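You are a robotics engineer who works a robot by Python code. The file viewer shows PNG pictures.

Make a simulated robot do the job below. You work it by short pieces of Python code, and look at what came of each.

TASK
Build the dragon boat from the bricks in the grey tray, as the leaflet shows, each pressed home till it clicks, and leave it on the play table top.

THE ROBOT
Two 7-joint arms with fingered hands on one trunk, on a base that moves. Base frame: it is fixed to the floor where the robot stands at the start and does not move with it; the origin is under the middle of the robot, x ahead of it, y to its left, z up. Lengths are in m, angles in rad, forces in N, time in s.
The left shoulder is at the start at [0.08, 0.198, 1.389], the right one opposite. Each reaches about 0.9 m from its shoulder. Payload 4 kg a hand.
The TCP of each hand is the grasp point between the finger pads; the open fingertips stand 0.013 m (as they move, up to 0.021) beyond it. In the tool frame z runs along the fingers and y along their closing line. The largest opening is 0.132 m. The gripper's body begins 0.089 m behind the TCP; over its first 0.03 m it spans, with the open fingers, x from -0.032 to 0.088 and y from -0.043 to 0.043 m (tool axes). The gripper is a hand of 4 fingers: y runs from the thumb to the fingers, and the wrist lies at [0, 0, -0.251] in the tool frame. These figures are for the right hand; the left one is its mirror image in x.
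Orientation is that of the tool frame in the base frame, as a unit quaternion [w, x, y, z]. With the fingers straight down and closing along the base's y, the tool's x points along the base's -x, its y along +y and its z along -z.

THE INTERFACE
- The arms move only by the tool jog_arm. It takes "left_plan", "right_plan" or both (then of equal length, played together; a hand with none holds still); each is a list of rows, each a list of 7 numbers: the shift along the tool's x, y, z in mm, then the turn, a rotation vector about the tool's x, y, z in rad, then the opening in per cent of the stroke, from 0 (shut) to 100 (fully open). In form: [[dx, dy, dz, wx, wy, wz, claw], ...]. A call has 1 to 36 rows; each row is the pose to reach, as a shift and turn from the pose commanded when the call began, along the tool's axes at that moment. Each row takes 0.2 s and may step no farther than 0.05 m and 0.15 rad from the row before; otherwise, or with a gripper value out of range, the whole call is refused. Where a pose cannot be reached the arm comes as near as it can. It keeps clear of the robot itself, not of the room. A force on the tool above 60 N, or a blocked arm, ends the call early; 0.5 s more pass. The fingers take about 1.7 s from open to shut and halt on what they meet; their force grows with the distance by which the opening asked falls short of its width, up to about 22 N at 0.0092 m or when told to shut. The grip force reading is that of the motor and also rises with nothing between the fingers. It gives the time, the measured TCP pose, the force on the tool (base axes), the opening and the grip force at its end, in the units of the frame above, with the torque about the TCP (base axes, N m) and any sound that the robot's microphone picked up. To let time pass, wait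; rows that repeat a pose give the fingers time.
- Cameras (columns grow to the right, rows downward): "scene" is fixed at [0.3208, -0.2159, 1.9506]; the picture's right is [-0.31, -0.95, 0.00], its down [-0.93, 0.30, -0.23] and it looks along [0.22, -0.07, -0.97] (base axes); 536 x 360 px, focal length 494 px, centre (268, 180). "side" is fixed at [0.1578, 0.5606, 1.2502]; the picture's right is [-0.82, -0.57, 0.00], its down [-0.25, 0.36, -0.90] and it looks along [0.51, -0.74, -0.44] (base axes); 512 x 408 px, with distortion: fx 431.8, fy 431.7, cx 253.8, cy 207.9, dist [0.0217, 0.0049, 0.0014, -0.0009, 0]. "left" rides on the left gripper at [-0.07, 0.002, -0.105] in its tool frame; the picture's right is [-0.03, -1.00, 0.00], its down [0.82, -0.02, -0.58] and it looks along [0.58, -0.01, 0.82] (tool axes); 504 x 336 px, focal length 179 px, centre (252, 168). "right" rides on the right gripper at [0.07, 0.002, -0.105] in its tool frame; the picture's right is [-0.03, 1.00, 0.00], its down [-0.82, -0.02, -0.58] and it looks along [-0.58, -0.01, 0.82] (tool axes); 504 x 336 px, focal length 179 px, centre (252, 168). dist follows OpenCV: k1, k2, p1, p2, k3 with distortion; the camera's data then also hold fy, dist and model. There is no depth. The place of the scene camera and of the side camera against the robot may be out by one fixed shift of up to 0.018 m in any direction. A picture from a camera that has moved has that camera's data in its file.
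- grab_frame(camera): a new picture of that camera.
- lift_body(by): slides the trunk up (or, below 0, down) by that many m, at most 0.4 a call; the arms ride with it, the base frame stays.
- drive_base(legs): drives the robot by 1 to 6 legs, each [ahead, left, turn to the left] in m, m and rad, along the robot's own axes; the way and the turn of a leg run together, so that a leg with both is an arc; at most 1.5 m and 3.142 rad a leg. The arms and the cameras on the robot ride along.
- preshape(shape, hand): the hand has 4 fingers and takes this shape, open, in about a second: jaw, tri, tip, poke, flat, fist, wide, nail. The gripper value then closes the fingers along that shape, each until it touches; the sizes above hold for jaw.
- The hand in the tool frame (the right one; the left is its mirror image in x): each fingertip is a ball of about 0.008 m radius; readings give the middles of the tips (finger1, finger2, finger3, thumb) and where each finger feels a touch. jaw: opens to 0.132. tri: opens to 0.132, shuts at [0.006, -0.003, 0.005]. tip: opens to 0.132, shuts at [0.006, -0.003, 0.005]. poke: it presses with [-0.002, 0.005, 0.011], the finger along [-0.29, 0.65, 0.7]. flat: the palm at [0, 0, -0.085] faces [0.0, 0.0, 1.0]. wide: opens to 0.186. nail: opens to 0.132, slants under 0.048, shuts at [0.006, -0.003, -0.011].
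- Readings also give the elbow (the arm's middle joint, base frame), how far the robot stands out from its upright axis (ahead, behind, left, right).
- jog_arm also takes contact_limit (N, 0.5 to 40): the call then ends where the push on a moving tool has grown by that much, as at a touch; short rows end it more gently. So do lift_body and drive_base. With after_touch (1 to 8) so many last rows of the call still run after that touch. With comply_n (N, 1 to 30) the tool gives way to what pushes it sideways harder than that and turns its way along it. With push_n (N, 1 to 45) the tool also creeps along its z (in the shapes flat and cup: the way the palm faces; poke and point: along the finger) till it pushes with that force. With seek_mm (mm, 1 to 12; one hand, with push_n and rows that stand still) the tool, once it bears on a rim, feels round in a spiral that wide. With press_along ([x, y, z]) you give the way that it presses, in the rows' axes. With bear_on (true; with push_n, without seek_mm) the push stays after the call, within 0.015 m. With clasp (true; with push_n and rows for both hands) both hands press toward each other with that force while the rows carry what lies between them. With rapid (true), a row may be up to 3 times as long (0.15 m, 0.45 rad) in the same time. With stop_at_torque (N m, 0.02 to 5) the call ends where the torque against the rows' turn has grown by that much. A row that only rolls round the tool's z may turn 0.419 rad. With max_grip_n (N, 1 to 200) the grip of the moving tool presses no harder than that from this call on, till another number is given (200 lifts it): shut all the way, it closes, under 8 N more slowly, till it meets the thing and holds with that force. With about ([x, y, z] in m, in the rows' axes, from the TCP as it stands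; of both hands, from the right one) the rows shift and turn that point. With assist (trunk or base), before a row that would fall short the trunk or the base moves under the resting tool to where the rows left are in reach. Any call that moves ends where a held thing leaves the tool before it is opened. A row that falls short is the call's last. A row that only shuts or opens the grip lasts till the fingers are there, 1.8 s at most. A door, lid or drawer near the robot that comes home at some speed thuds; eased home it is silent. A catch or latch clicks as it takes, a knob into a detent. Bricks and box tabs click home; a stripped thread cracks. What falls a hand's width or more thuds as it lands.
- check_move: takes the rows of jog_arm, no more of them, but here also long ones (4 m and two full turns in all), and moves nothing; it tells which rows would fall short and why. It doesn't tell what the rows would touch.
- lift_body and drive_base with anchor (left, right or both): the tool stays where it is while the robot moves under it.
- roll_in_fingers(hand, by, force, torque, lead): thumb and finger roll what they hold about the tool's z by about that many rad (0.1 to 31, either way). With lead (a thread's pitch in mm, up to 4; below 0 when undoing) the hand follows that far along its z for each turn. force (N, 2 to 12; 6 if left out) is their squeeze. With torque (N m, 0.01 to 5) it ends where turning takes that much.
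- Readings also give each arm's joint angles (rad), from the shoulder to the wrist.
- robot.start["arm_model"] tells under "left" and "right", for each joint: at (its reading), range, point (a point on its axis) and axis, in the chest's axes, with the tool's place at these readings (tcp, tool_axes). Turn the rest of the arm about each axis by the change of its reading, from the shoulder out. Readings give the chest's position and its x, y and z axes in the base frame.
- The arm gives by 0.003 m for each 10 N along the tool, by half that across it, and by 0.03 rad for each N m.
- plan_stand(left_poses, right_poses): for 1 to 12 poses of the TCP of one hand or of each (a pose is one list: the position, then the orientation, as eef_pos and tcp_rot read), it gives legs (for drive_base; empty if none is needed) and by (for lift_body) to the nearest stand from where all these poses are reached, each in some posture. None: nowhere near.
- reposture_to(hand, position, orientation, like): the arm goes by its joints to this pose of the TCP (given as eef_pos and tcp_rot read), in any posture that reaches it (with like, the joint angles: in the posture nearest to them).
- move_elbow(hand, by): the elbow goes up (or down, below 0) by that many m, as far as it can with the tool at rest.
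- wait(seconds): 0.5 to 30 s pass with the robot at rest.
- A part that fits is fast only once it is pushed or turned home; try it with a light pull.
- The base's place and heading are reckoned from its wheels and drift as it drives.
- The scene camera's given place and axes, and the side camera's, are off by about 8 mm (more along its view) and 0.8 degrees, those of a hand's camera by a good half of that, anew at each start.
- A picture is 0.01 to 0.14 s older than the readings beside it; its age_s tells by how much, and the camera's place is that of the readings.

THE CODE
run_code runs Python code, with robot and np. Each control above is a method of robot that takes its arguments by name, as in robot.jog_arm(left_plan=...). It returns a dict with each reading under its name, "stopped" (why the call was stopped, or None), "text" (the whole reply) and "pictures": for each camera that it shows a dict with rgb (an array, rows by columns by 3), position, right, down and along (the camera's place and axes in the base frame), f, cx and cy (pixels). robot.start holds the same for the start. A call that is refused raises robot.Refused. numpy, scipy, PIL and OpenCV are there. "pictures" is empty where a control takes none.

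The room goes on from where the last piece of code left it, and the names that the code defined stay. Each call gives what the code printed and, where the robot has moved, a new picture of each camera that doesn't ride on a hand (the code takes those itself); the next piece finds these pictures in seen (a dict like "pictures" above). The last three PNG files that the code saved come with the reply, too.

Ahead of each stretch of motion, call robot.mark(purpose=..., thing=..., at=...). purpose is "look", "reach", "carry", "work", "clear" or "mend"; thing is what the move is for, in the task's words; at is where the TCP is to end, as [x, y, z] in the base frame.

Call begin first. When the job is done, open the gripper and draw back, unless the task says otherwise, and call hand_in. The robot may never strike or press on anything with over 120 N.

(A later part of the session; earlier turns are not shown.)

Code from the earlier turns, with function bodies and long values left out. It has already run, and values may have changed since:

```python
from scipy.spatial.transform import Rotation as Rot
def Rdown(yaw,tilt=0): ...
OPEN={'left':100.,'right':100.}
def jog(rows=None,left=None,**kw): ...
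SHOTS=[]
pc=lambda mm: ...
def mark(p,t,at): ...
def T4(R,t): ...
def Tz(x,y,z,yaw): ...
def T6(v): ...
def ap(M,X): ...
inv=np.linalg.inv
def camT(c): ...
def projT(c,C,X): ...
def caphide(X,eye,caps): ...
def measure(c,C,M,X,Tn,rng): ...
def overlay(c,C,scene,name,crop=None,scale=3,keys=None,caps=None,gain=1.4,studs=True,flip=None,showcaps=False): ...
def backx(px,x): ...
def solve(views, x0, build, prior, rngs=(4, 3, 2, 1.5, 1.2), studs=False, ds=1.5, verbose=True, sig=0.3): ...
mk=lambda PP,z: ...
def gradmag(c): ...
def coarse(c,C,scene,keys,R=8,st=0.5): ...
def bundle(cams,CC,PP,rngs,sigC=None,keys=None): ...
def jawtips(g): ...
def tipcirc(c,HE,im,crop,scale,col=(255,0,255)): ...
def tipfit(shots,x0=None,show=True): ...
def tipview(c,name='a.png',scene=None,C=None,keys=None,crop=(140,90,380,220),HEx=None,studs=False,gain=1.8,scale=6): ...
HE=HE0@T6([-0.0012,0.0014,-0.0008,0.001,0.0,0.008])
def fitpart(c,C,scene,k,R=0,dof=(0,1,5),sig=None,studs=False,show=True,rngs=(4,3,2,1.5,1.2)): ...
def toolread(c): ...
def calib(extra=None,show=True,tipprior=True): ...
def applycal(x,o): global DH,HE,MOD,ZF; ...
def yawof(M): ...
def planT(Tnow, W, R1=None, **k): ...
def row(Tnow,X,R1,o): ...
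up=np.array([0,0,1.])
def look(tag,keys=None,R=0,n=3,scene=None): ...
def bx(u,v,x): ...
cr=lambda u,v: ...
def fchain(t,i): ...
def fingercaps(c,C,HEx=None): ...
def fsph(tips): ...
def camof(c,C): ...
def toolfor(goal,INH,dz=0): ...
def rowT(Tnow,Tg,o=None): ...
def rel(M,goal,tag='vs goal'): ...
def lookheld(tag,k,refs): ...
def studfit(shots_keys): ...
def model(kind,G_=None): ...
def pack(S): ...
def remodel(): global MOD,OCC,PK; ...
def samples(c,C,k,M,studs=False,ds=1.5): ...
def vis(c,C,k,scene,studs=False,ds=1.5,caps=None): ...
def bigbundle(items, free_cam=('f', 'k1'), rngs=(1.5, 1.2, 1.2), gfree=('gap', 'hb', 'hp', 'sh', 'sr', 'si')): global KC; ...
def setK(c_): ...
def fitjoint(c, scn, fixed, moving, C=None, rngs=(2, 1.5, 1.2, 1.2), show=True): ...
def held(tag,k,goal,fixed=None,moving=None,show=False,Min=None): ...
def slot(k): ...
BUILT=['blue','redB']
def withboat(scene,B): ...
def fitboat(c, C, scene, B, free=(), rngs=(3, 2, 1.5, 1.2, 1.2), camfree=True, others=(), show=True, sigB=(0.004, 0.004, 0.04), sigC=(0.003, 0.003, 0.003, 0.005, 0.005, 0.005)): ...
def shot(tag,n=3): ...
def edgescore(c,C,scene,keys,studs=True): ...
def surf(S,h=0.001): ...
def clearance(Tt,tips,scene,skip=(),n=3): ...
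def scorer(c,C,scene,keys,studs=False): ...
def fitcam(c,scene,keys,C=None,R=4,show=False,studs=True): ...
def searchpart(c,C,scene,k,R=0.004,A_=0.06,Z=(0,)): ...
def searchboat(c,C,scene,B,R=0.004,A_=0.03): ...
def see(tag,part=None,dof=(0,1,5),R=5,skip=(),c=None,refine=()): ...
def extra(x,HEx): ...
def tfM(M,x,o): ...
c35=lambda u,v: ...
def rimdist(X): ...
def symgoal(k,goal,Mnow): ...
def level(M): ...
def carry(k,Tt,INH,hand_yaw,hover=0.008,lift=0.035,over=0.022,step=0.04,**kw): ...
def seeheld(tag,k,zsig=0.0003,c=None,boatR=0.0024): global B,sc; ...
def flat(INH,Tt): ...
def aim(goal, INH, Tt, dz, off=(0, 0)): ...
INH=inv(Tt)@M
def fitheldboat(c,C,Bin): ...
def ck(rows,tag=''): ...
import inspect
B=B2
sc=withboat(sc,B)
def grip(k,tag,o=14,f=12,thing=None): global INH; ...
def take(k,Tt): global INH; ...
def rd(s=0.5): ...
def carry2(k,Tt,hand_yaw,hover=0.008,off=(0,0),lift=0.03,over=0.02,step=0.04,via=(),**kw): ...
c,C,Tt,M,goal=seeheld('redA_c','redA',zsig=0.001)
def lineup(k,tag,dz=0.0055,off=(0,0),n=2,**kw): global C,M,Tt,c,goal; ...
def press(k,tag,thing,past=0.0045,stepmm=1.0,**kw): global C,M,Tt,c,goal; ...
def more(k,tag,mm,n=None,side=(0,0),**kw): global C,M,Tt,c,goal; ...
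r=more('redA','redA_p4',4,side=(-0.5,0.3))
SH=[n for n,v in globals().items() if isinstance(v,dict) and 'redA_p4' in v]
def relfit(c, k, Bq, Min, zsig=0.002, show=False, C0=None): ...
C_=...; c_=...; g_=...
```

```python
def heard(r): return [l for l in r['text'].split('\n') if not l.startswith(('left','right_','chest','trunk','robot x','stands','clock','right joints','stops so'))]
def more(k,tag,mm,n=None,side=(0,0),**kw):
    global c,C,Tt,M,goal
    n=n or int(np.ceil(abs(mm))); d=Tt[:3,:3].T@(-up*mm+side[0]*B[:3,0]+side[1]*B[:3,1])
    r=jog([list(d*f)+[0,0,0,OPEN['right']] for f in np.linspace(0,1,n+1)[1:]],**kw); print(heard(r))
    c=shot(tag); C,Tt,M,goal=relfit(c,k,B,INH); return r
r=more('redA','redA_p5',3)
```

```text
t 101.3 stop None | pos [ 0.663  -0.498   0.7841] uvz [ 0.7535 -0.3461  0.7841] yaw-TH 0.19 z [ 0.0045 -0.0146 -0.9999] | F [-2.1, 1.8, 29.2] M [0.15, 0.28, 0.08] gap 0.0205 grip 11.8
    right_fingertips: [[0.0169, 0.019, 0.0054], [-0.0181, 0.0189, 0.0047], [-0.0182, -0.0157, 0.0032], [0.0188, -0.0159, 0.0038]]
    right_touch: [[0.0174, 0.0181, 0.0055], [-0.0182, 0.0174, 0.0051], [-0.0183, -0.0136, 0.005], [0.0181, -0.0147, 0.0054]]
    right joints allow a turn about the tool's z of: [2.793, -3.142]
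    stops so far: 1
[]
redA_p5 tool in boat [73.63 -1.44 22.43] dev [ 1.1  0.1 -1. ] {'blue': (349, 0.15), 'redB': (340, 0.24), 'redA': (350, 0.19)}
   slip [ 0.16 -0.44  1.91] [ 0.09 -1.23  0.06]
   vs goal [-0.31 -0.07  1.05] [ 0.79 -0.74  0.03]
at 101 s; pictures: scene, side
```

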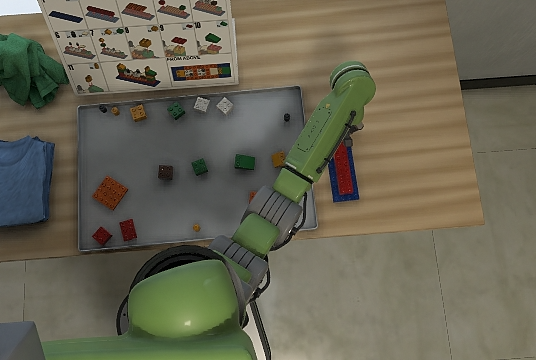

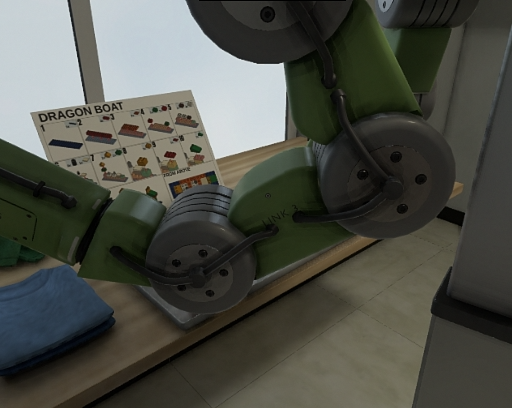

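```python
def rock(k,tag,wx,wy,mm=0,n=3,**kw):
    # turn about the part's bottom centre, by wx, wy about the goal's axes, and sink by mm
    global c,C,Tt,M,goal
    rows=[]
    for f in np.linspace(0,1,n+1)[1:]:
        Tg=Tz(0,0,-mm*f/1000,0)@goal@T6([0,0,0,wx*f,wy*f,0])@inv(goal)@Tt; rows.append(rowT(Tt,Tg))
    print(np.round(rows[-1],3)); r=jog(rows,**kw); print(heard(r))
    c=shot(tag); C,Tt,M,goal=relfit(c,k,B,INH); return r
r=rock('redA','redA_p6',-0.013,0.016,0.5)
```

```text
[ 0.261 -0.206  0.368 -0.013 -0.016  0.    10.606]
t 102.0 stop None | pos [ 0.6629 -0.4982  0.7839] uvz [ 0.7535 -0.3463  0.7839] yaw-TH 0.31 z [ 0.0175 -0.0058 -0.9998] | F [-0.5, 1.8, 31.1] M [0.1, 0.43, 0.07] gap 0.0208 grip 12.0
    right_fingertips: [[0.0169, 0.019, 0.0054], [-0.0181, 0.0189, 0.0047], [-0.0182, -0.0157, 0.0032], [0.0188, -0.0159, 0.0038]]
    right_touch: [[0.0177, 0.018, 0.0059], [-0.018, 0.0171, 0.0048], [-0.0181, -0.0138, 0.0044], [0.0185, -0.0149, 0.006]]
    right joints allow a turn about the tool's z of: [2.793, -3.142]
    stops so far: 1
[]
redA_p6 tool in boat [73.58 -1.57 22.36] dev [ 0.6  0.1 -0.4] {'blue': (347, 0.13), 'redB': (341, 0.26), 'redA': (359, 0.22)}
   slip [-0.09 -0.63  1.71] [ 0.02 -1.28 -0.09]
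   vs goal [-0.65 -0.25  0.73] [ 0.21 -0.26 -0.04]
at 102 s; pictures: scene, side
```

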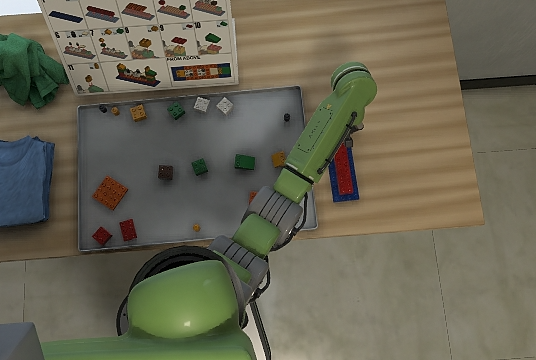

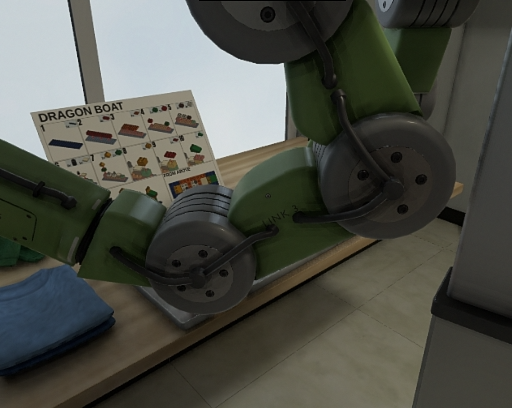

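```python
def freefit(c,C,s,ks,dof=range(6)):
    out={}
    for k in ks:
        def build(x):
            v=np.zeros(6); v[list(dof)]=x; return [C],[{**s,k:s[k]@T6(v)}]
        pr=np.array([.003,.003,.003,.02,.02,.05])[list(dof)]
        x,sg,info=solve([(c,[k])],np.zeros(len(pr)),build,lambda x:x/pr,rngs=(2,1.5,1.2,1.2),studs=True,verbose=False)
        v=np.zeros(6); v[list(dof)]=x; out[k]=s[k]@T6(v)
        print(k,np.round(v[:3]*1000,2),np.round(np.degrees(v[3:]),2),[(a[0],round(float(a[1]),2)) for a in info.values()])
    return out
s_={j:B@slot(j) for j in BUILT+['redA']}
o=freefit(c,C,s_,['redB','redA']); o=freefit(c,C,s_,['redB','redA'],dof=(0,1,5))
overlay(c,C,s_,'a.png',crop=(200,60,300,200),scale=9,caps=fingercaps(c,C))
overlay(c,C,{},'b.png',crop=(200,60,300,200),scale=9)
```

```text
redB [-0.35 -0.06  0.75] [-0.21  0.65 -0.02] [(340, 0.17)]
redA [-1.35  0.26  2.13] [ 0.01 -0.09  0.17] [(363, 0.35)]
redB [-0.02 -0.01  0.  ] [0.   0.   0.03] [(342, 0.25)]
redA [1.07 0.36 0.  ] [ 0.    0.   -0.14] [(353, 0.24)]
at 102 s; pictures: a.png, b.png
```

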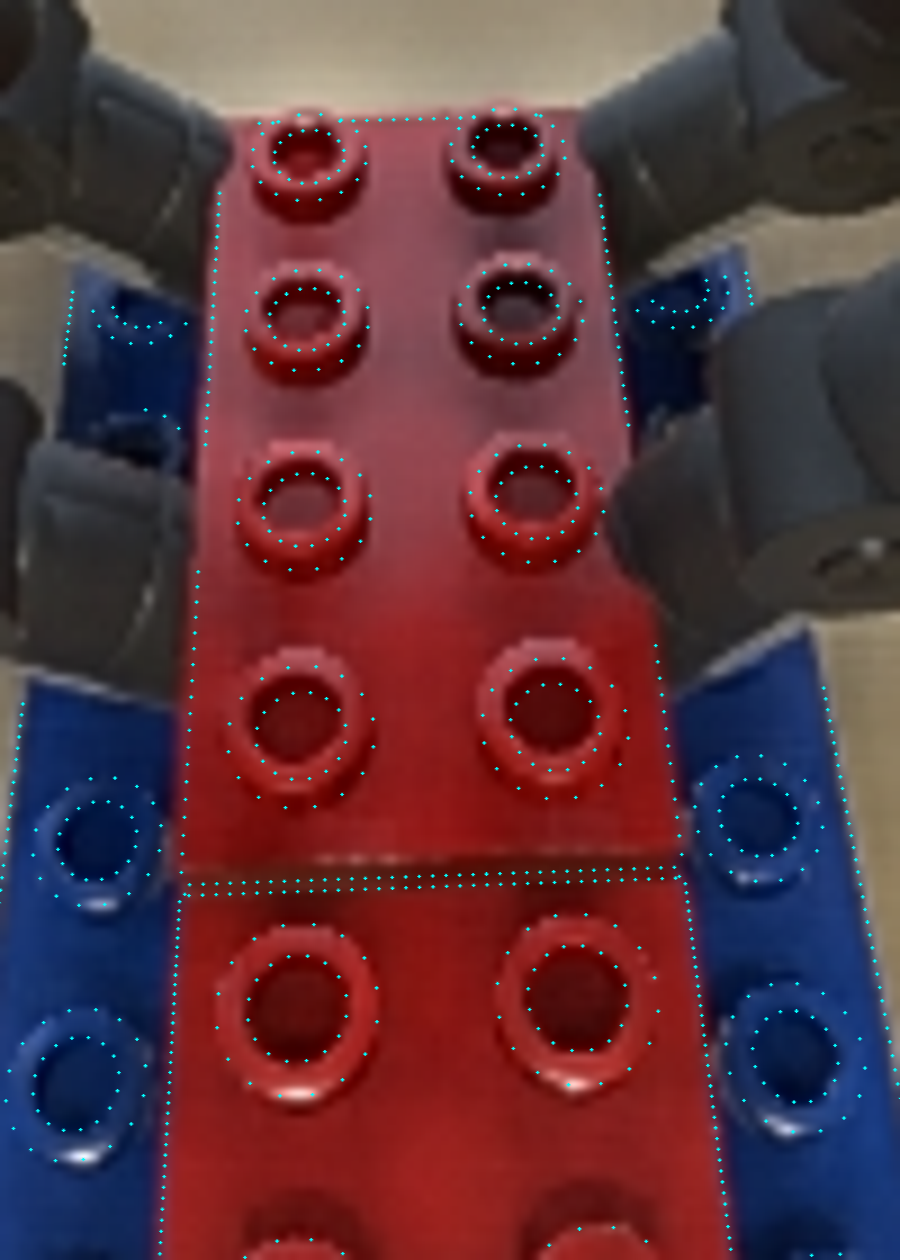

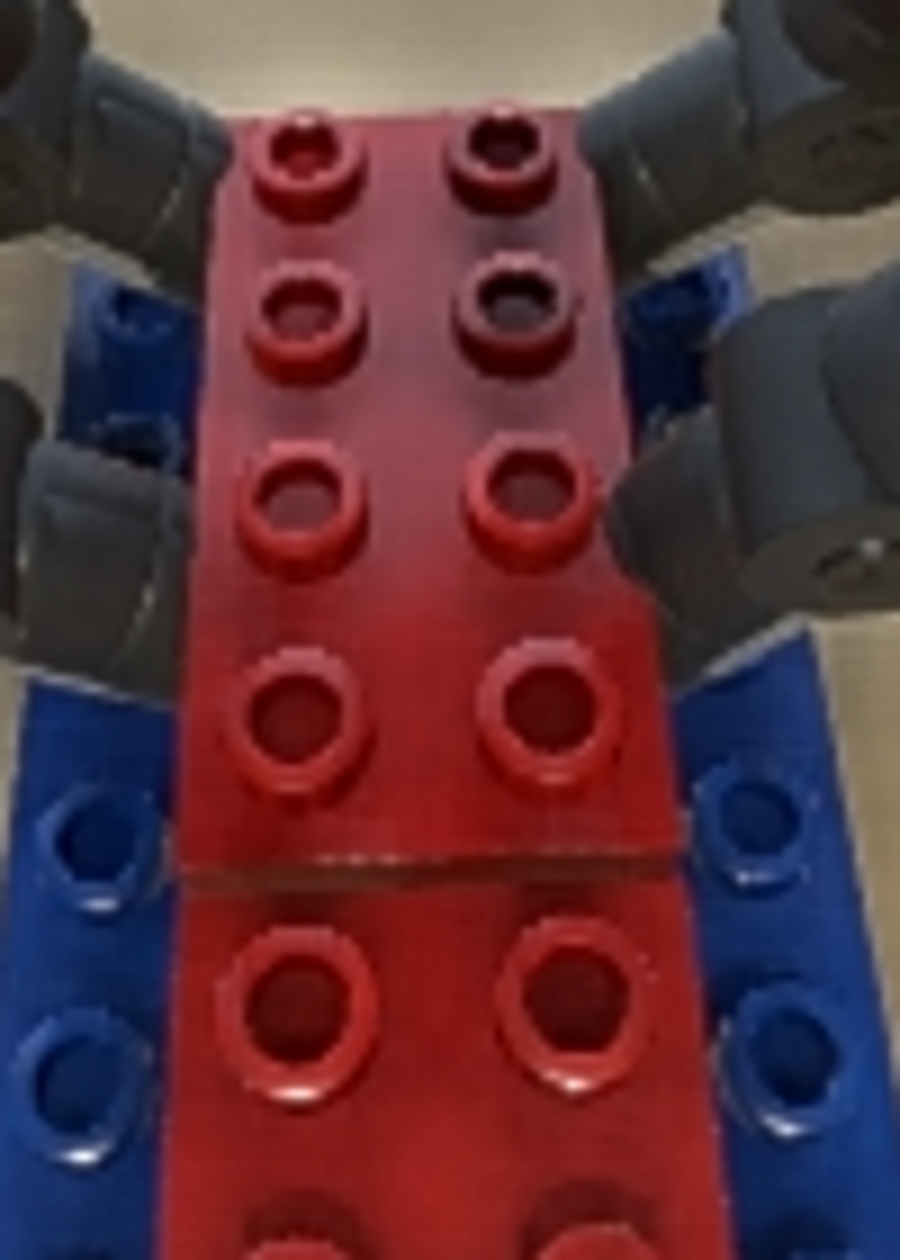

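```python
print([k for k in r.keys() if not k.startswith('left')]); print(r['text'][:200])
r=more('redA','redA_p7',0,n=3,side=(-2.5,-0.3))
o=freefit(c,C,s_,['redB','redA'],dof=(0,1,5))
```

```text
['stopped', 'text', 'clock', 'right_eef_pos', 'right_tcp_rot', 'right_force', 'right_moment', 'right_finger_gap', 'right_finger_force', 'right_shape', 'right_fingertips', 'right_touch', 'right_joint angles', 'right_elbow', "right joints allow a turn about the tool's z of", 'trunk travel left (down, up)', 'robot x, y, heading', 'stands out', 'chest position', 'chest axes', 'stops so far', 'pictures']
clock: 102.0
left_eef_pos: [0.6405, 0.4593, 0.9]
left_tcp_rot: [0.002, -0.429, 0.903, 0.0]
left_force: [1.0, -0.7, 0.9]
left_moment: [0.01, -0.03, -0.03]
left_finger_gap: 0.1317
left_finger_force: 0.0
t 102.8 stop None | pos [ 0.6628 -0.4982  0.7839] uvz [ 0.7534 -0.3463  0.7839] yaw-TH 0.30 z [ 0.0219 -0.0023 -0.9998] | F [3.3, 0.5, 30.2] M [0.09, 0.38, 0.03] gap 0.0208 grip 11.7
    right_fingertips: [[0.0169, 0.019, 0.0054], [-0.0181, 0.0189, 0.0047], [-0.0182, -0.0157, 0.0032], [0.0178, -0.0151, 0.0036]]
    right_touch: [[0.0183, 0.0178, 0.0059], [-0.0177, 0.0177, 0.0055], [-0.0184, -0.0141, 0.0048], [0.0174, -0.0152, 0.0058]]
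    right joints allow a turn about the tool's z of: [2.793, -3.142]
    stops so far: 1
[]
redA_p7 tool in boat [73.44 -1.71 22.32] dev [ 1.2  0.2 -0.1] {'blue': (347, 0.14), 'redB': (344, 0.25), 'redA': (355, 0.24)}
   slip [-0.27 -0.72  1.78] [ 0.05 -1.26 -0.11]
   vs goal [-0.73 -0.25  0.73] [ 0.05 -0.   -0.07]
redB [-0.01 -0.01  0.  ] [0.   0.   0.05] [(344, 0.25)]
redA [-0.79  0.26  0.  ] [0.   0.   0.16] [(329, 0.43)]
at 103 s; pictures: scene, side
```

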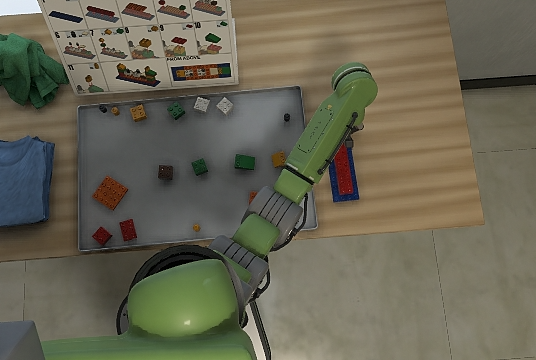

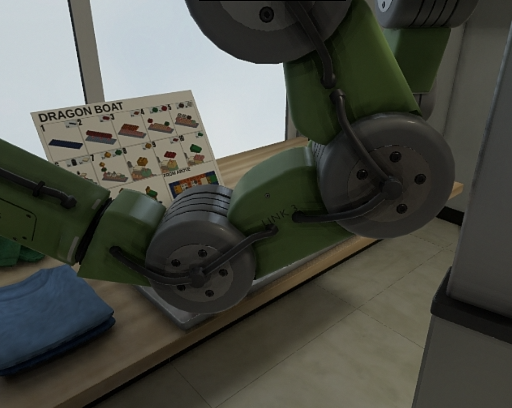

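```python
mark('mend','red 2x4 brick',Tt[:3,3])
rows=[]
for f in np.linspace(0,1,6)[1:]:
    d=(up*19.0+B[:3,0]*3.6-B[:3,1]*0.8)*f/1000
    Tg=T4(np.eye(3),d)@goal@T6([0,0,0,0.013*f,-0.016*f,0])@inv(goal)@Tt; rows.append(rowT(Tt,Tg))
r=jog(rows); print(heard(r))
c=shot('redA_u'); C,Tt,M,goal=relfit(c,'redA',B,INH)
overlay(c,C,s_,'a.png',crop=(200,60,300,200),scale=9,caps=fingercaps(c,C))
```

```text
t 104.4 stop None | pos [ 0.6614 -0.4976  0.7843] uvz [ 0.7519 -0.346   0.7843] yaw-TH 0.18 z [ 0.0018 -0.0022 -1.    ] | F [-0.1, -0.9, 1.4] M [-0.03, 0.08, -0.05] gap 0.0198 grip 11.8
    right_fingertips: [[0.0169, 0.019, 0.0054], [-0.0181, 0.0189, 0.0047], [-0.0176, -0.0157, 0.0051], [0.0177, -0.0155, 0.0052]]
    right_touch: [[0.0177, 0.0172, 0.0047], [-0.018, 0.0168, 0.0056], [-0.0185, -0.0136, 0.0054], [0.0185, -0.0145, 0.0051]]
    right joints allow a turn about the tool's z of: [2.967, -3.142]
    stops so far: 1
[]
redA_u tool in boat [73.49 -1.48 23.38] dev [ 2.2 -0.6  0.6] {'blue': (357, 0.14), 'redB': (341, 0.25), 'redA': (353, 0.19)}
   slip [ 0.07 -0.44  0.84] [ 0.09 -1.03  0.12]
   vs goal [-0.16 -0.21  1.03] [ 0.15 -0.93 -0.  ]
at 104 s; pictures: scene, side, a.png
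```

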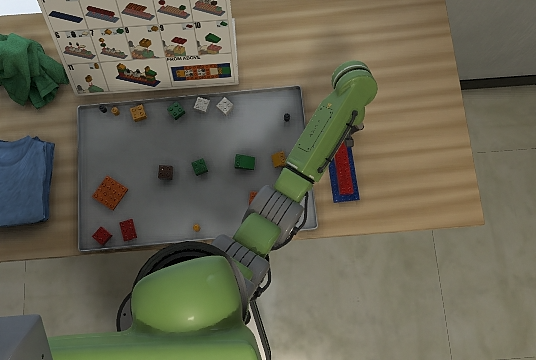

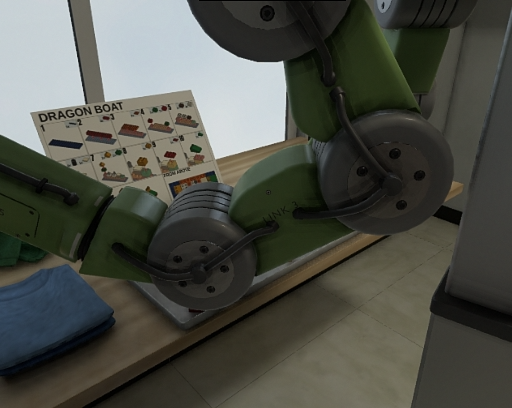

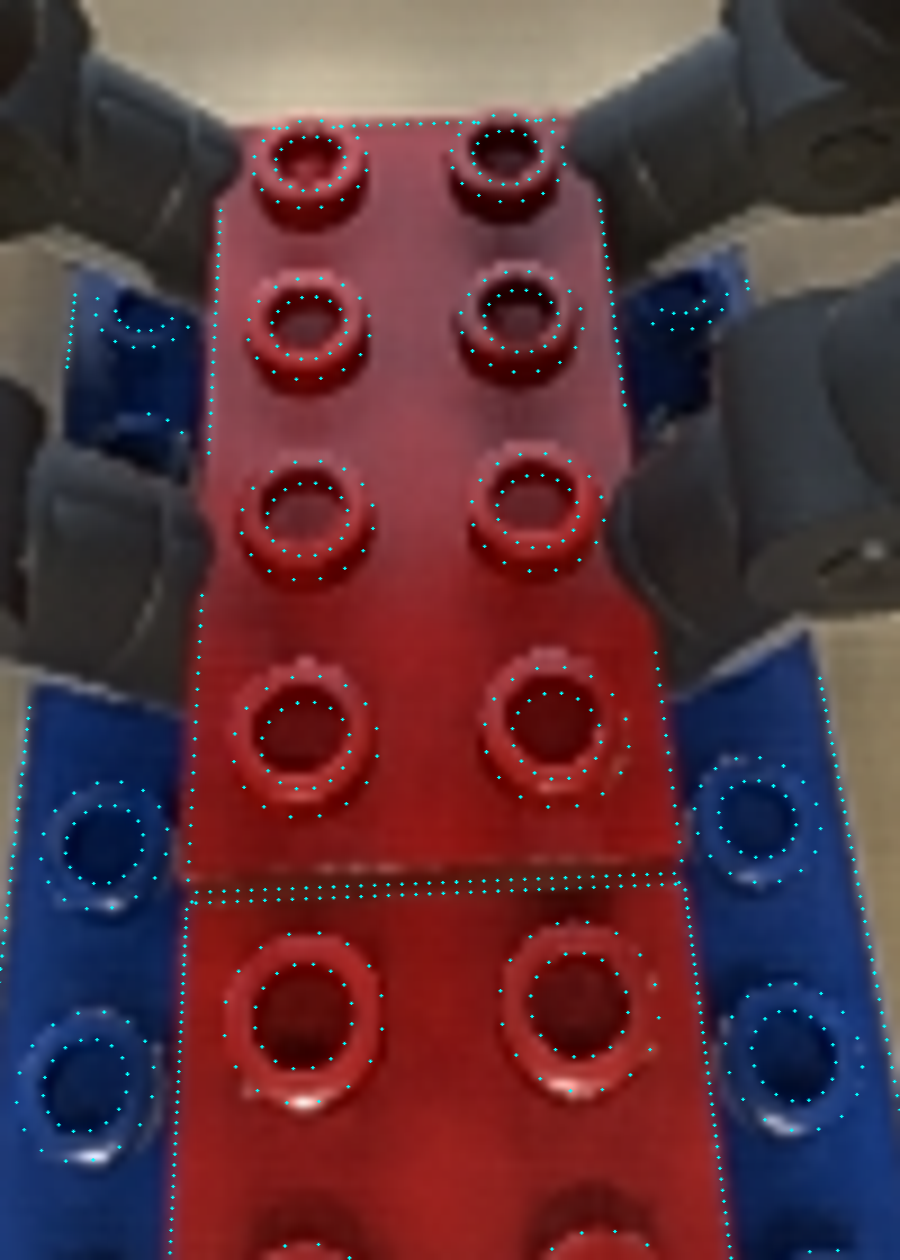

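```python
sc['redA']=B@slot('redA')
def inboat(x,y,z): return ap(B,[x/1000,y/1000,z/1000])
Rb=Rdown(yawof(B))
P=[(73.5,-1.0,23.4,36),(73.5,-1.0,30,36),(72,-0.6,41,36),(68,0,48,30),(64,0,50,16),(63,0,48.5,2),(63,0,46.5,0)]
rows=[rowT(Tt,T4(Rb,inboat(x,y,z)),pc(o)) for x,y,z,o in P]
mark('mend','red 2x4 brick',inboat(63,0,42))
r=jog(rows)
c=shot('redA_t'); C,Tt_,M,goal=None,None,None,None
def seeboat(tag,free=(),c=None,zs=None,show=True):
    # camera from the boat alone; parts in free are fitted on their own
    c=shot(tag) if c is None else c; setK(c); ks=list(free); s0={j:B@slot(j) for j in list(BUILT)+[k for k in ks if k not in BUILT]}
    C=toolread(c)@HE; fixed=[j for j in BUILT if j not in ks]
    f=scorer(c,C,s0,fixed,studs=True); best=(-1,C); g=np.arange(-4,4.01,0.8)*1e-3
    for dx in g:
        for dy in g:
            for dz in (-.003,-.0015,0,.0015,.003):
                C2=Tz(dx,dy,dz,0)@C; s=f(C2)
                if s>best[0]: best=(s,C2)
    C=best[1]; s1=dict(s0)
    for k in ks: s1[k]=searchpart(c,C,s0,k,0.0016,0.03,Z=zs or (0,0.0015,0.003,0.0045))
    def build(x):
        s=dict(s1)
        for i,k in enumerate(ks): s[k]=s1[k]@T6(x[6+6*i:12+6*i])
        return [C@T6(x[:6])],[s]
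    pr=np.array([.003]*3+[.004,.004,.01]+[.003,.003,.003,.02,.02,.05]*len(ks))
    x,sg,info=solve([(c,fixed+ks)],np.zeros(len(pr)),build,lambda x:x/pr,rngs=(2.5,2,1.5,1.2,1.2),studs=True,verbose=False)
    Cs,Sc=build(x); C=c['C']=Cs[0]; Tt=C@inv(HE)
    print(c['tag'],'tool in boat',np.round((inv(B)@Tt)[:3,3]*1000,2),'dev',np.round((Tt-toolread(c))[:3,3]*1000,1),{j:(v[0],round(float(v[1]),2)) for (i,j),v in info.items()})
    for k in ks: rel(Sc[0][k],s0[k],'   '+k+' vs slot')
    return c,C,Tt,Sc[0]
c,C,Tt,S_=seeboat('',['redA'],c=c)
overlay(c,C,s_,'a.png',crop=(180,60,320,200),scale=7,caps=fingercaps(c,C))
```

```text
t 106.1 stop None | pos [ 0.6524 -0.4957  0.8058] uvz [ 0.7427 -0.3461  0.8058] yaw-TH 0.18 z [ 0.004  -0.0004 -1.    ] | F [-0.7, 0.4, -0.7] M [0.02, 0.1, 0.0] gap 0.0232 grip 11.9
    right_fingertips: [[0.0185, 0.0202, 0.0047], [-0.0172, 0.0203, 0.0043], [-0.0178, -0.0177, 0.0049], [0.0184, -0.0189, 0.0044]]
    right_touch: [[0.0173, 0.0159, 0.0047], [-0.0176, 0.0167, 0.0055], [-0.0181, -0.016, 0.0052], [0.0191, -0.0152, 0.0046]]
    right joints allow a turn about the tool's z of: [2.967, -3.142]
    stops so far: 1
redA_t tool in boat [56.65  1.6  40.83] dev [-4.3  3.7 -4.4] {'blue': (276, 0.44), 'redB': (271, 0.47), 'redA': (147, 0.39)}
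   redA vs slot [ 0.01 -0.17 -1.44] [-0.17 -0.34  0.37]
at 106 s; pictures: scene, side, a.png
```

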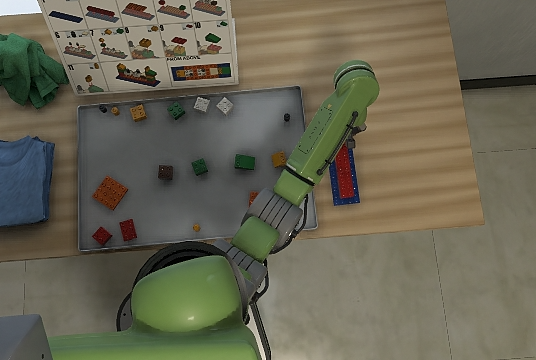

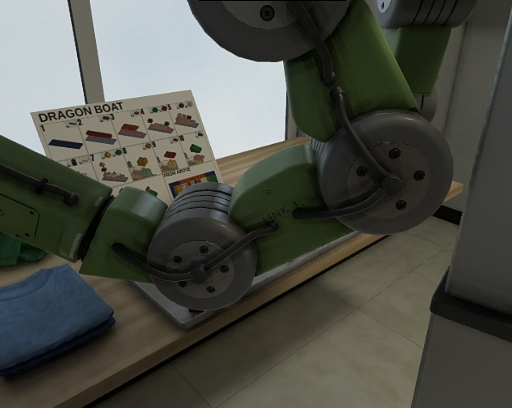

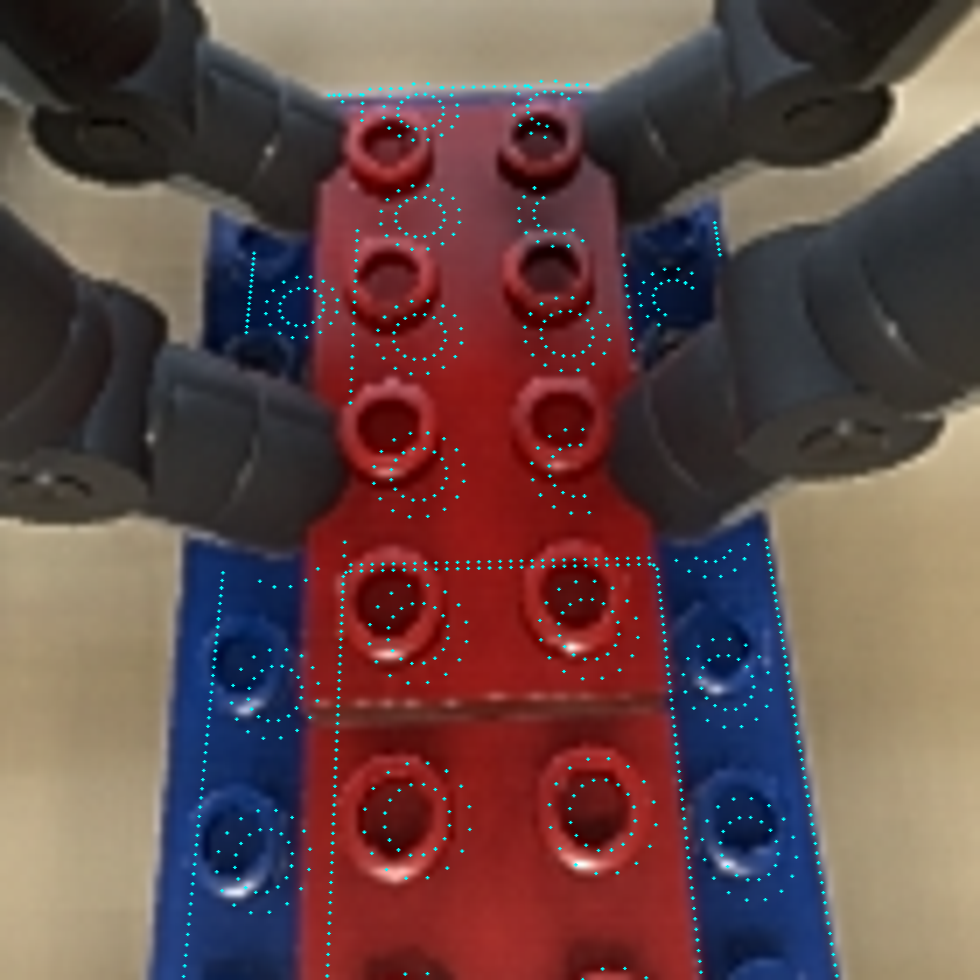

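```python
BUILT.append('redA'); sc=withboat(sc,B)
C=toolread(c)@HE; Tt=toolread(c)
best=(-1,None)
s0={j:slot(j) for j in BUILT}
f=scorer(c,inv(B)@C@np.eye(4),s0,BUILT,studs=True)
def score(Bq): return scorer(c,C,{j:Bq@slot(j) for j in BUILT},BUILT,studs=True)(C)
B0=T4(np.eye(3),Tt[:3,3]-inboat(73.5,-1.4,23.4))@B
f=scorer(c,C,{j:B0@slot(j) for j in BUILT},BUILT,studs=True)
piv=B0@Tz(0.064,0,0.016,0)
for pit in np.arange(-0.14,0.021,0.02):
    for dz in np.arange(-0.010,0.0011,0.0015):
        for dx in np.arange(-0.004,0.0041,0.001):
            for dy in (-.002,-.001,0,.001,.002):
                Bq=piv@T6([dx,dy,dz,0,pit,0])@inv(piv)@B0; s=f(B0@inv(Bq)@C)
                if s>best[0]: best=(s,Bq,(pit,dz,dx,dy))
print(best[0],best[2])
Bin=fitheldboat(c,C,inv(Tt)@best[1]); Bh=Tt@Bin
rel(Bh,B,'hanging vs rest'); print('tool in boat',inv(Bin)[:3,3]*1000)
for x in (-.112,.064,.112): print(x,'bottom over table',(ap(Bh,[x,0,0])[2]-B[2,3])*1000)
overlay(c,C,withboat(sc,Bh),'a.png',crop=(150,40,350,330),scale=4,caps=fingercaps(c,C))
```

```text
3.592899700890023 (np.float64(-0.1), np.float64(-0.004000000000000002), np.float64(0.001), -0.001)
pts 1114 med|e| 0.326 inl 0.69
shift in hand [ 0.0052  0.1763 -0.1164] [0.3311 0.5653 0.2471]
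hanging vs rest [-8.93 -0.58 11.37] [ 0.32 -5.16  0.26]
tool in boat [73.3214 -0.7372 27.3395]
-0.112 bottom over table 1.292054171513235
0.064 bottom over table 17.136065557587067
0.112 bottom over table 21.45715957197092
at 106 s; pictures: a.png
```

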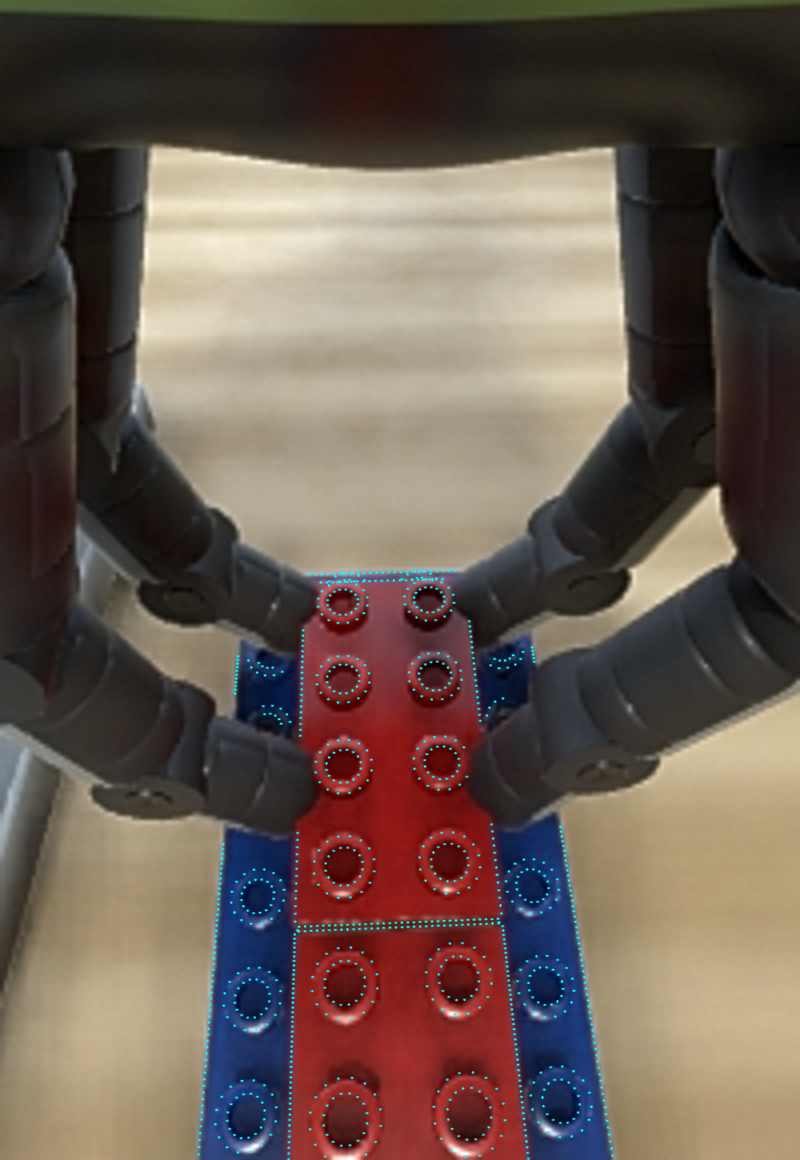

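```python
e=ap(Bh,[-.112,0,0]); Br=level(Bh); Br[:3,3]+=e-ap(Br,[-.112,0,0]); Br[2,3]=B[2,3]+0.0003
Tg=Br@inv(Bin); r1=np.array(rowT(Tt,Tg)); print(np.round(r1,3))
rows=[list(r1[:6]*f)+[r1[6]] for f in (0.15,0.4,0.65,0.85,0.95,1.0)]
mark('mend','dragon boat',Tg[:3,3])
r=jog(rows,contact_limit=4); print(heard(r))
B=Br.copy(); B[2,3]-=0.0003; sc=withboat(sc,B)
c,C,Tt,S_=seeboat('redA_s',['redA'],zs=(0,))
```

```text
[-3.148  0.176 17.571  0.006  0.09   0.     0.   ]
t 107.7 stop None | pos [ 0.6536 -0.4929  0.7887] uvz [ 0.7433 -0.3431  0.7887] yaw-TH 0.03 z [-0.0857  0.0071 -0.9963] | F [-0.5, -0.9, -0.1] M [0.01, 0.08, 0.02] gap 0.0232 grip 12.0
    right_fingertips: [[0.0185, 0.0202, 0.0047], [-0.0172, 0.0203, 0.0043], [-0.0178, -0.0177, 0.0049], [0.0184, -0.0189, 0.0044]]
    right_touch: [[0.0178, 0.0166, 0.0043], [-0.0176, 0.0166, 0.0056], [-0.0177, -0.0146, 0.0053], [0.0191, -0.0151, 0.0051]]
    right joints allow a turn about the tool's z of: [2.967, -3.142]
    stops so far: 1
[]
redA_s tool in boat [73.65 -0.7  27.6 ] dev [ 1.8 -1.9 -0.2] {'blue': (419, 0.15), 'redB': (335, 0.26), 'redA': (373, 0.14)}
   redA vs slot [0.02 0.13 1.15] [-0.29  1.27  0.03]
at 108 s; pictures: scene, side
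```

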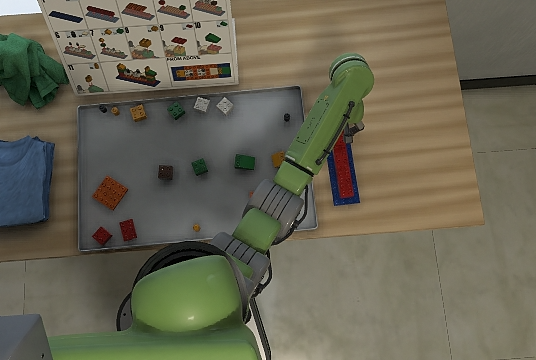

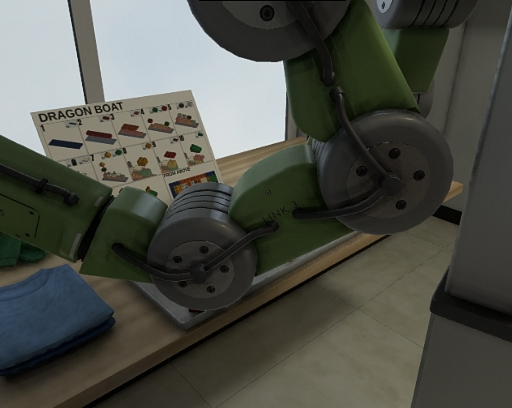

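```python
mark('clear','red 2x4 brick',Tt[:3,3])
r=jog([[0,0,0,0,0,0,pc(36)]]); print(heard(r))
c,C,Tt,S_=seeboat('redA_o',['redA'],zs=(0,))
o=freefit(c,C,withboat(sc,B),['redB','redA']); o=freefit(c,C,withboat(sc,B),['redB','redA'],dof=(0,1,5))
overlay(c,C,withboat(sc,B),'a.png',crop=(200,60,300,200),scale=9,caps=fingercaps(c,C))
overlay(c,C,{},'b.png',crop=(190,20,310,200),scale=7)
```

```text
t 108.9 stop None | pos [ 0.6534 -0.4931  0.7887] uvz [ 0.7431 -0.3433  0.7887] yaw-TH 0.16 z [-0.0854  0.009  -0.9963] | F [0.3, 0.4, 0.4] M [0.01, -0.01, 0.0] gap 0.0347 grip 0.1
    right_mean force: [0.01, -0.1, 0.24]
    right_fingertips: [[0.0177, 0.026, 0.006], [-0.0182, 0.0265, 0.0052], [-0.0186, -0.0257, 0.0052], [0.0181, -0.0266, 0.005]]
    right joints allow a turn about the tool's z of: [2.967, -3.142]
    stops so far: 1
[]
redA_o tool in boat [73.59 -0.91 27.79] dev [ 1.9 -1.9 -0. ] {'blue': (445, 0.15), 'redB': (335, 0.25), 'redA': (415, 0.24)}
   redA vs slot [0.56 0.11 1.58] [-0.32 -0.08  0.05]
redB [-0.28 -0.07  0.84] [-0.26  0.57  0.02] [(333, 0.17)]
redA [-0.26  0.02  1.31] [-0.54  1.85 -0.02] [(413, 0.16)]
redB [-0.03 -0.    0.  ] [0.   0.   0.07] [(334, 0.25)]
redA [0.9  0.22 0.  ] [ 0.    0.   -0.12] [(413, 0.19)]
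at 109 s; pictures: scene, side, a.png, b.png
```

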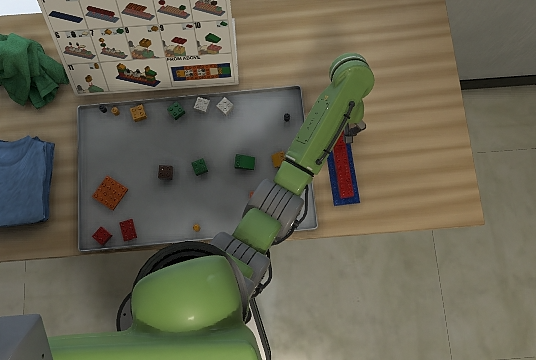

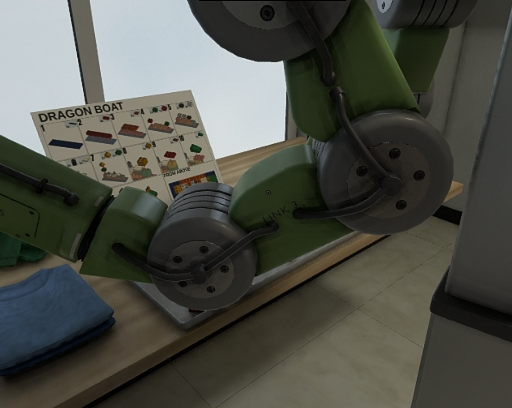

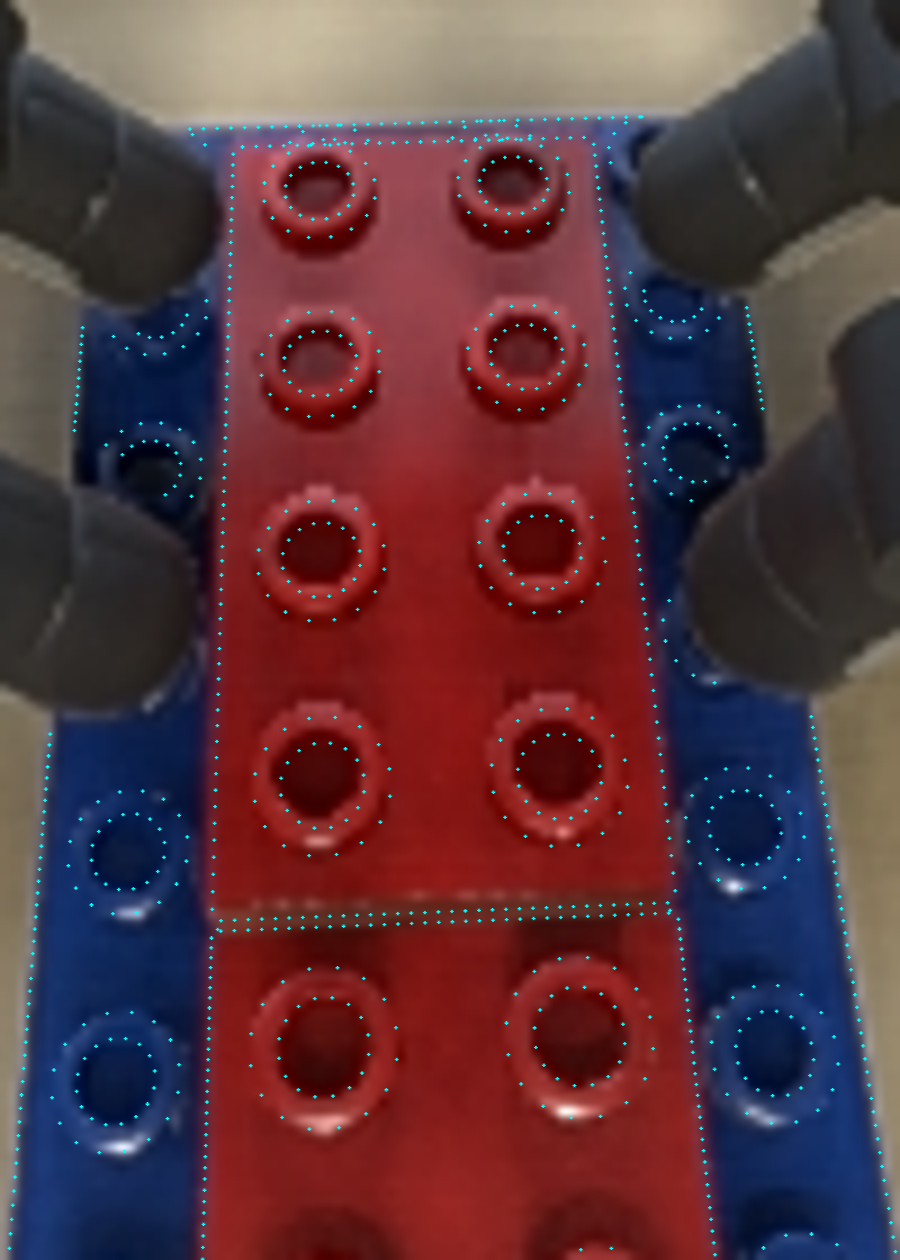

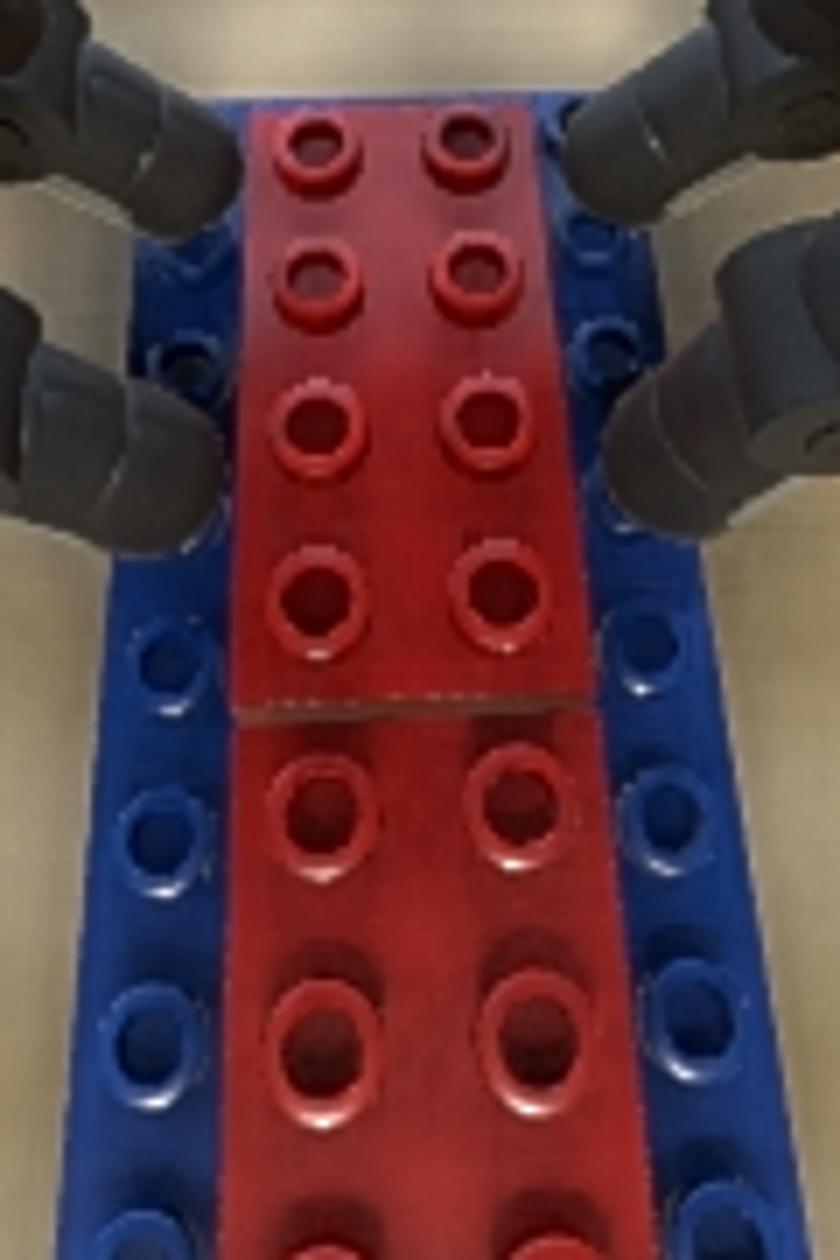

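```python
B=T4(np.eye(3),[-0.0017,0.0018,0])@B; Tt=T4(np.eye(3),[-0.0017,0.0018,0])@Tt; sc=withboat(sc,B)
Rb=Rdown(yawof(B))
def lerpR(R0,R1,f): return R0@Rot.from_rotvec(Rot.from_matrix(R0.T@R1).as_rotvec()*f).as_matrix()
P=[(73,-0.7,33,36,.2),(71,-0.4,42,36,.55),(66.5,0,49,36,.85),(63.5,0,50,36,1),(63.5,0,50,0,1)]
rows=[rowT(Tt,T4(lerpR(Tt[:3,:3],Rb,f),inboat(x,y,z)),pc(o)) for x,y,z,o,f in P]
mark('mend','red 2x4 brick',inboat(63.5,0,43))
r=jog(rows)
c,C,Tt,S_=seeboat('redA_t2',['redA'],zs=(0,0.0015))
overlay(c,C,withboat(sc,B),'a.png',crop=(180,60,320,200),scale=7,caps=fingercaps(c,C))
```

```text
t 111.7 stop None | pos [ 0.6451 -0.4923  0.8094] uvz [ 0.7348 -0.3443  0.8094] yaw-TH 0.65 z [-0.0022 -0.0018 -1.    ] | F [-0.8, -0.7, 0.4] M [-0.01, -0.02, -0.01] gap 0.0 grip 12.0
    right_fingertips: [[0.0179, 0.0044, 0.0047], [-0.018, 0.0054, 0.0058], [-0.0184, -0.0064, 0.0057], [0.0196, -0.0058, 0.0043]]
    right joints allow a turn about the tool's z of: [3.142, -3.142]
    stops so far: 1
redA_t2 tool in boat [63.68  0.05 49.63] dev [-1.2  1.8  0.7] {'blue': (433, 0.12), 'redB': (359, 0.23), 'redA': (123, 0.16)}
   redA vs slot [0.4  0.24 1.17] [-0.11  0.54  0.1 ]
at 112 s; pictures: scene, side, a.png
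```

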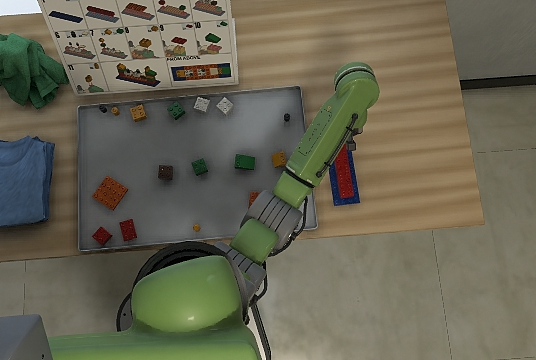

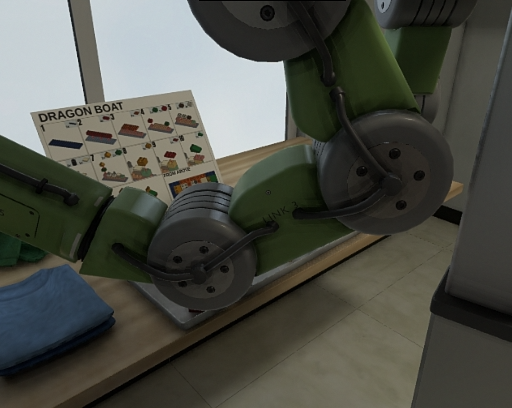

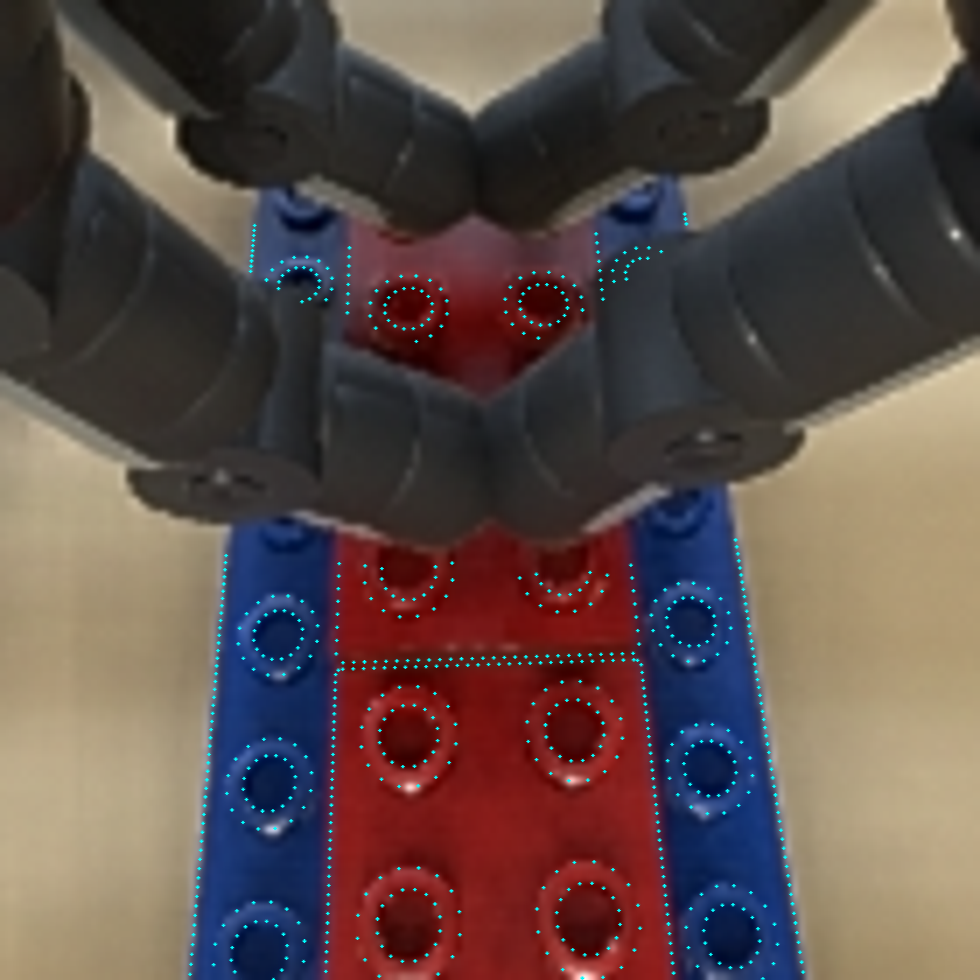

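```python
mark('work','red 2x4 brick',inboat(63.5,0,42))
r=jog([[0,0,3,0,0,0,0]]*8,push_n=22); print(heard(r))
c,C,Tt,S_=seeboat('redA_t3',['redA'],zs=(0,0.0015))
overlay(c,C,withboat(sc,B),'a.png',crop=(180,60,320,200),scale=7,caps=fingercaps(c,C))
```

```text
t 113.5 stop None | pos [ 0.6454 -0.4919  0.8041] uvz [ 0.735  -0.3439  0.8041] yaw-TH 0.31 z [ 0.0007 -0.0121 -0.9999] | F [-5.1, 0.6, 21.5] M [-0.02, 0.21, -0.03] gap 0.0 grip 11.8
    right_mean force: [-3.67, 0.05, 18.96]
    right_fingertips: [[0.0179, 0.0044, 0.0047], [-0.018, 0.0054, 0.0058], [-0.0174, -0.005, 0.0053], [0.0189, -0.0046, 0.0035]]
    right joints allow a turn about the tool's z of: [2.967, -3.142]
    stops so far: 1
[]
redA_t3 tool in boat [63.8  -1.18 43.58] dev [-1.2 -0.2  0.4] {'blue': (418, 0.13), 'redB': (361, 0.22), 'redA': (107, 0.22)}
   redA vs slot [ 0.24 -0.17  1.04] [ 0.18  0.35 -0.21]
at 114 s; pictures: scene, side, a.png
```

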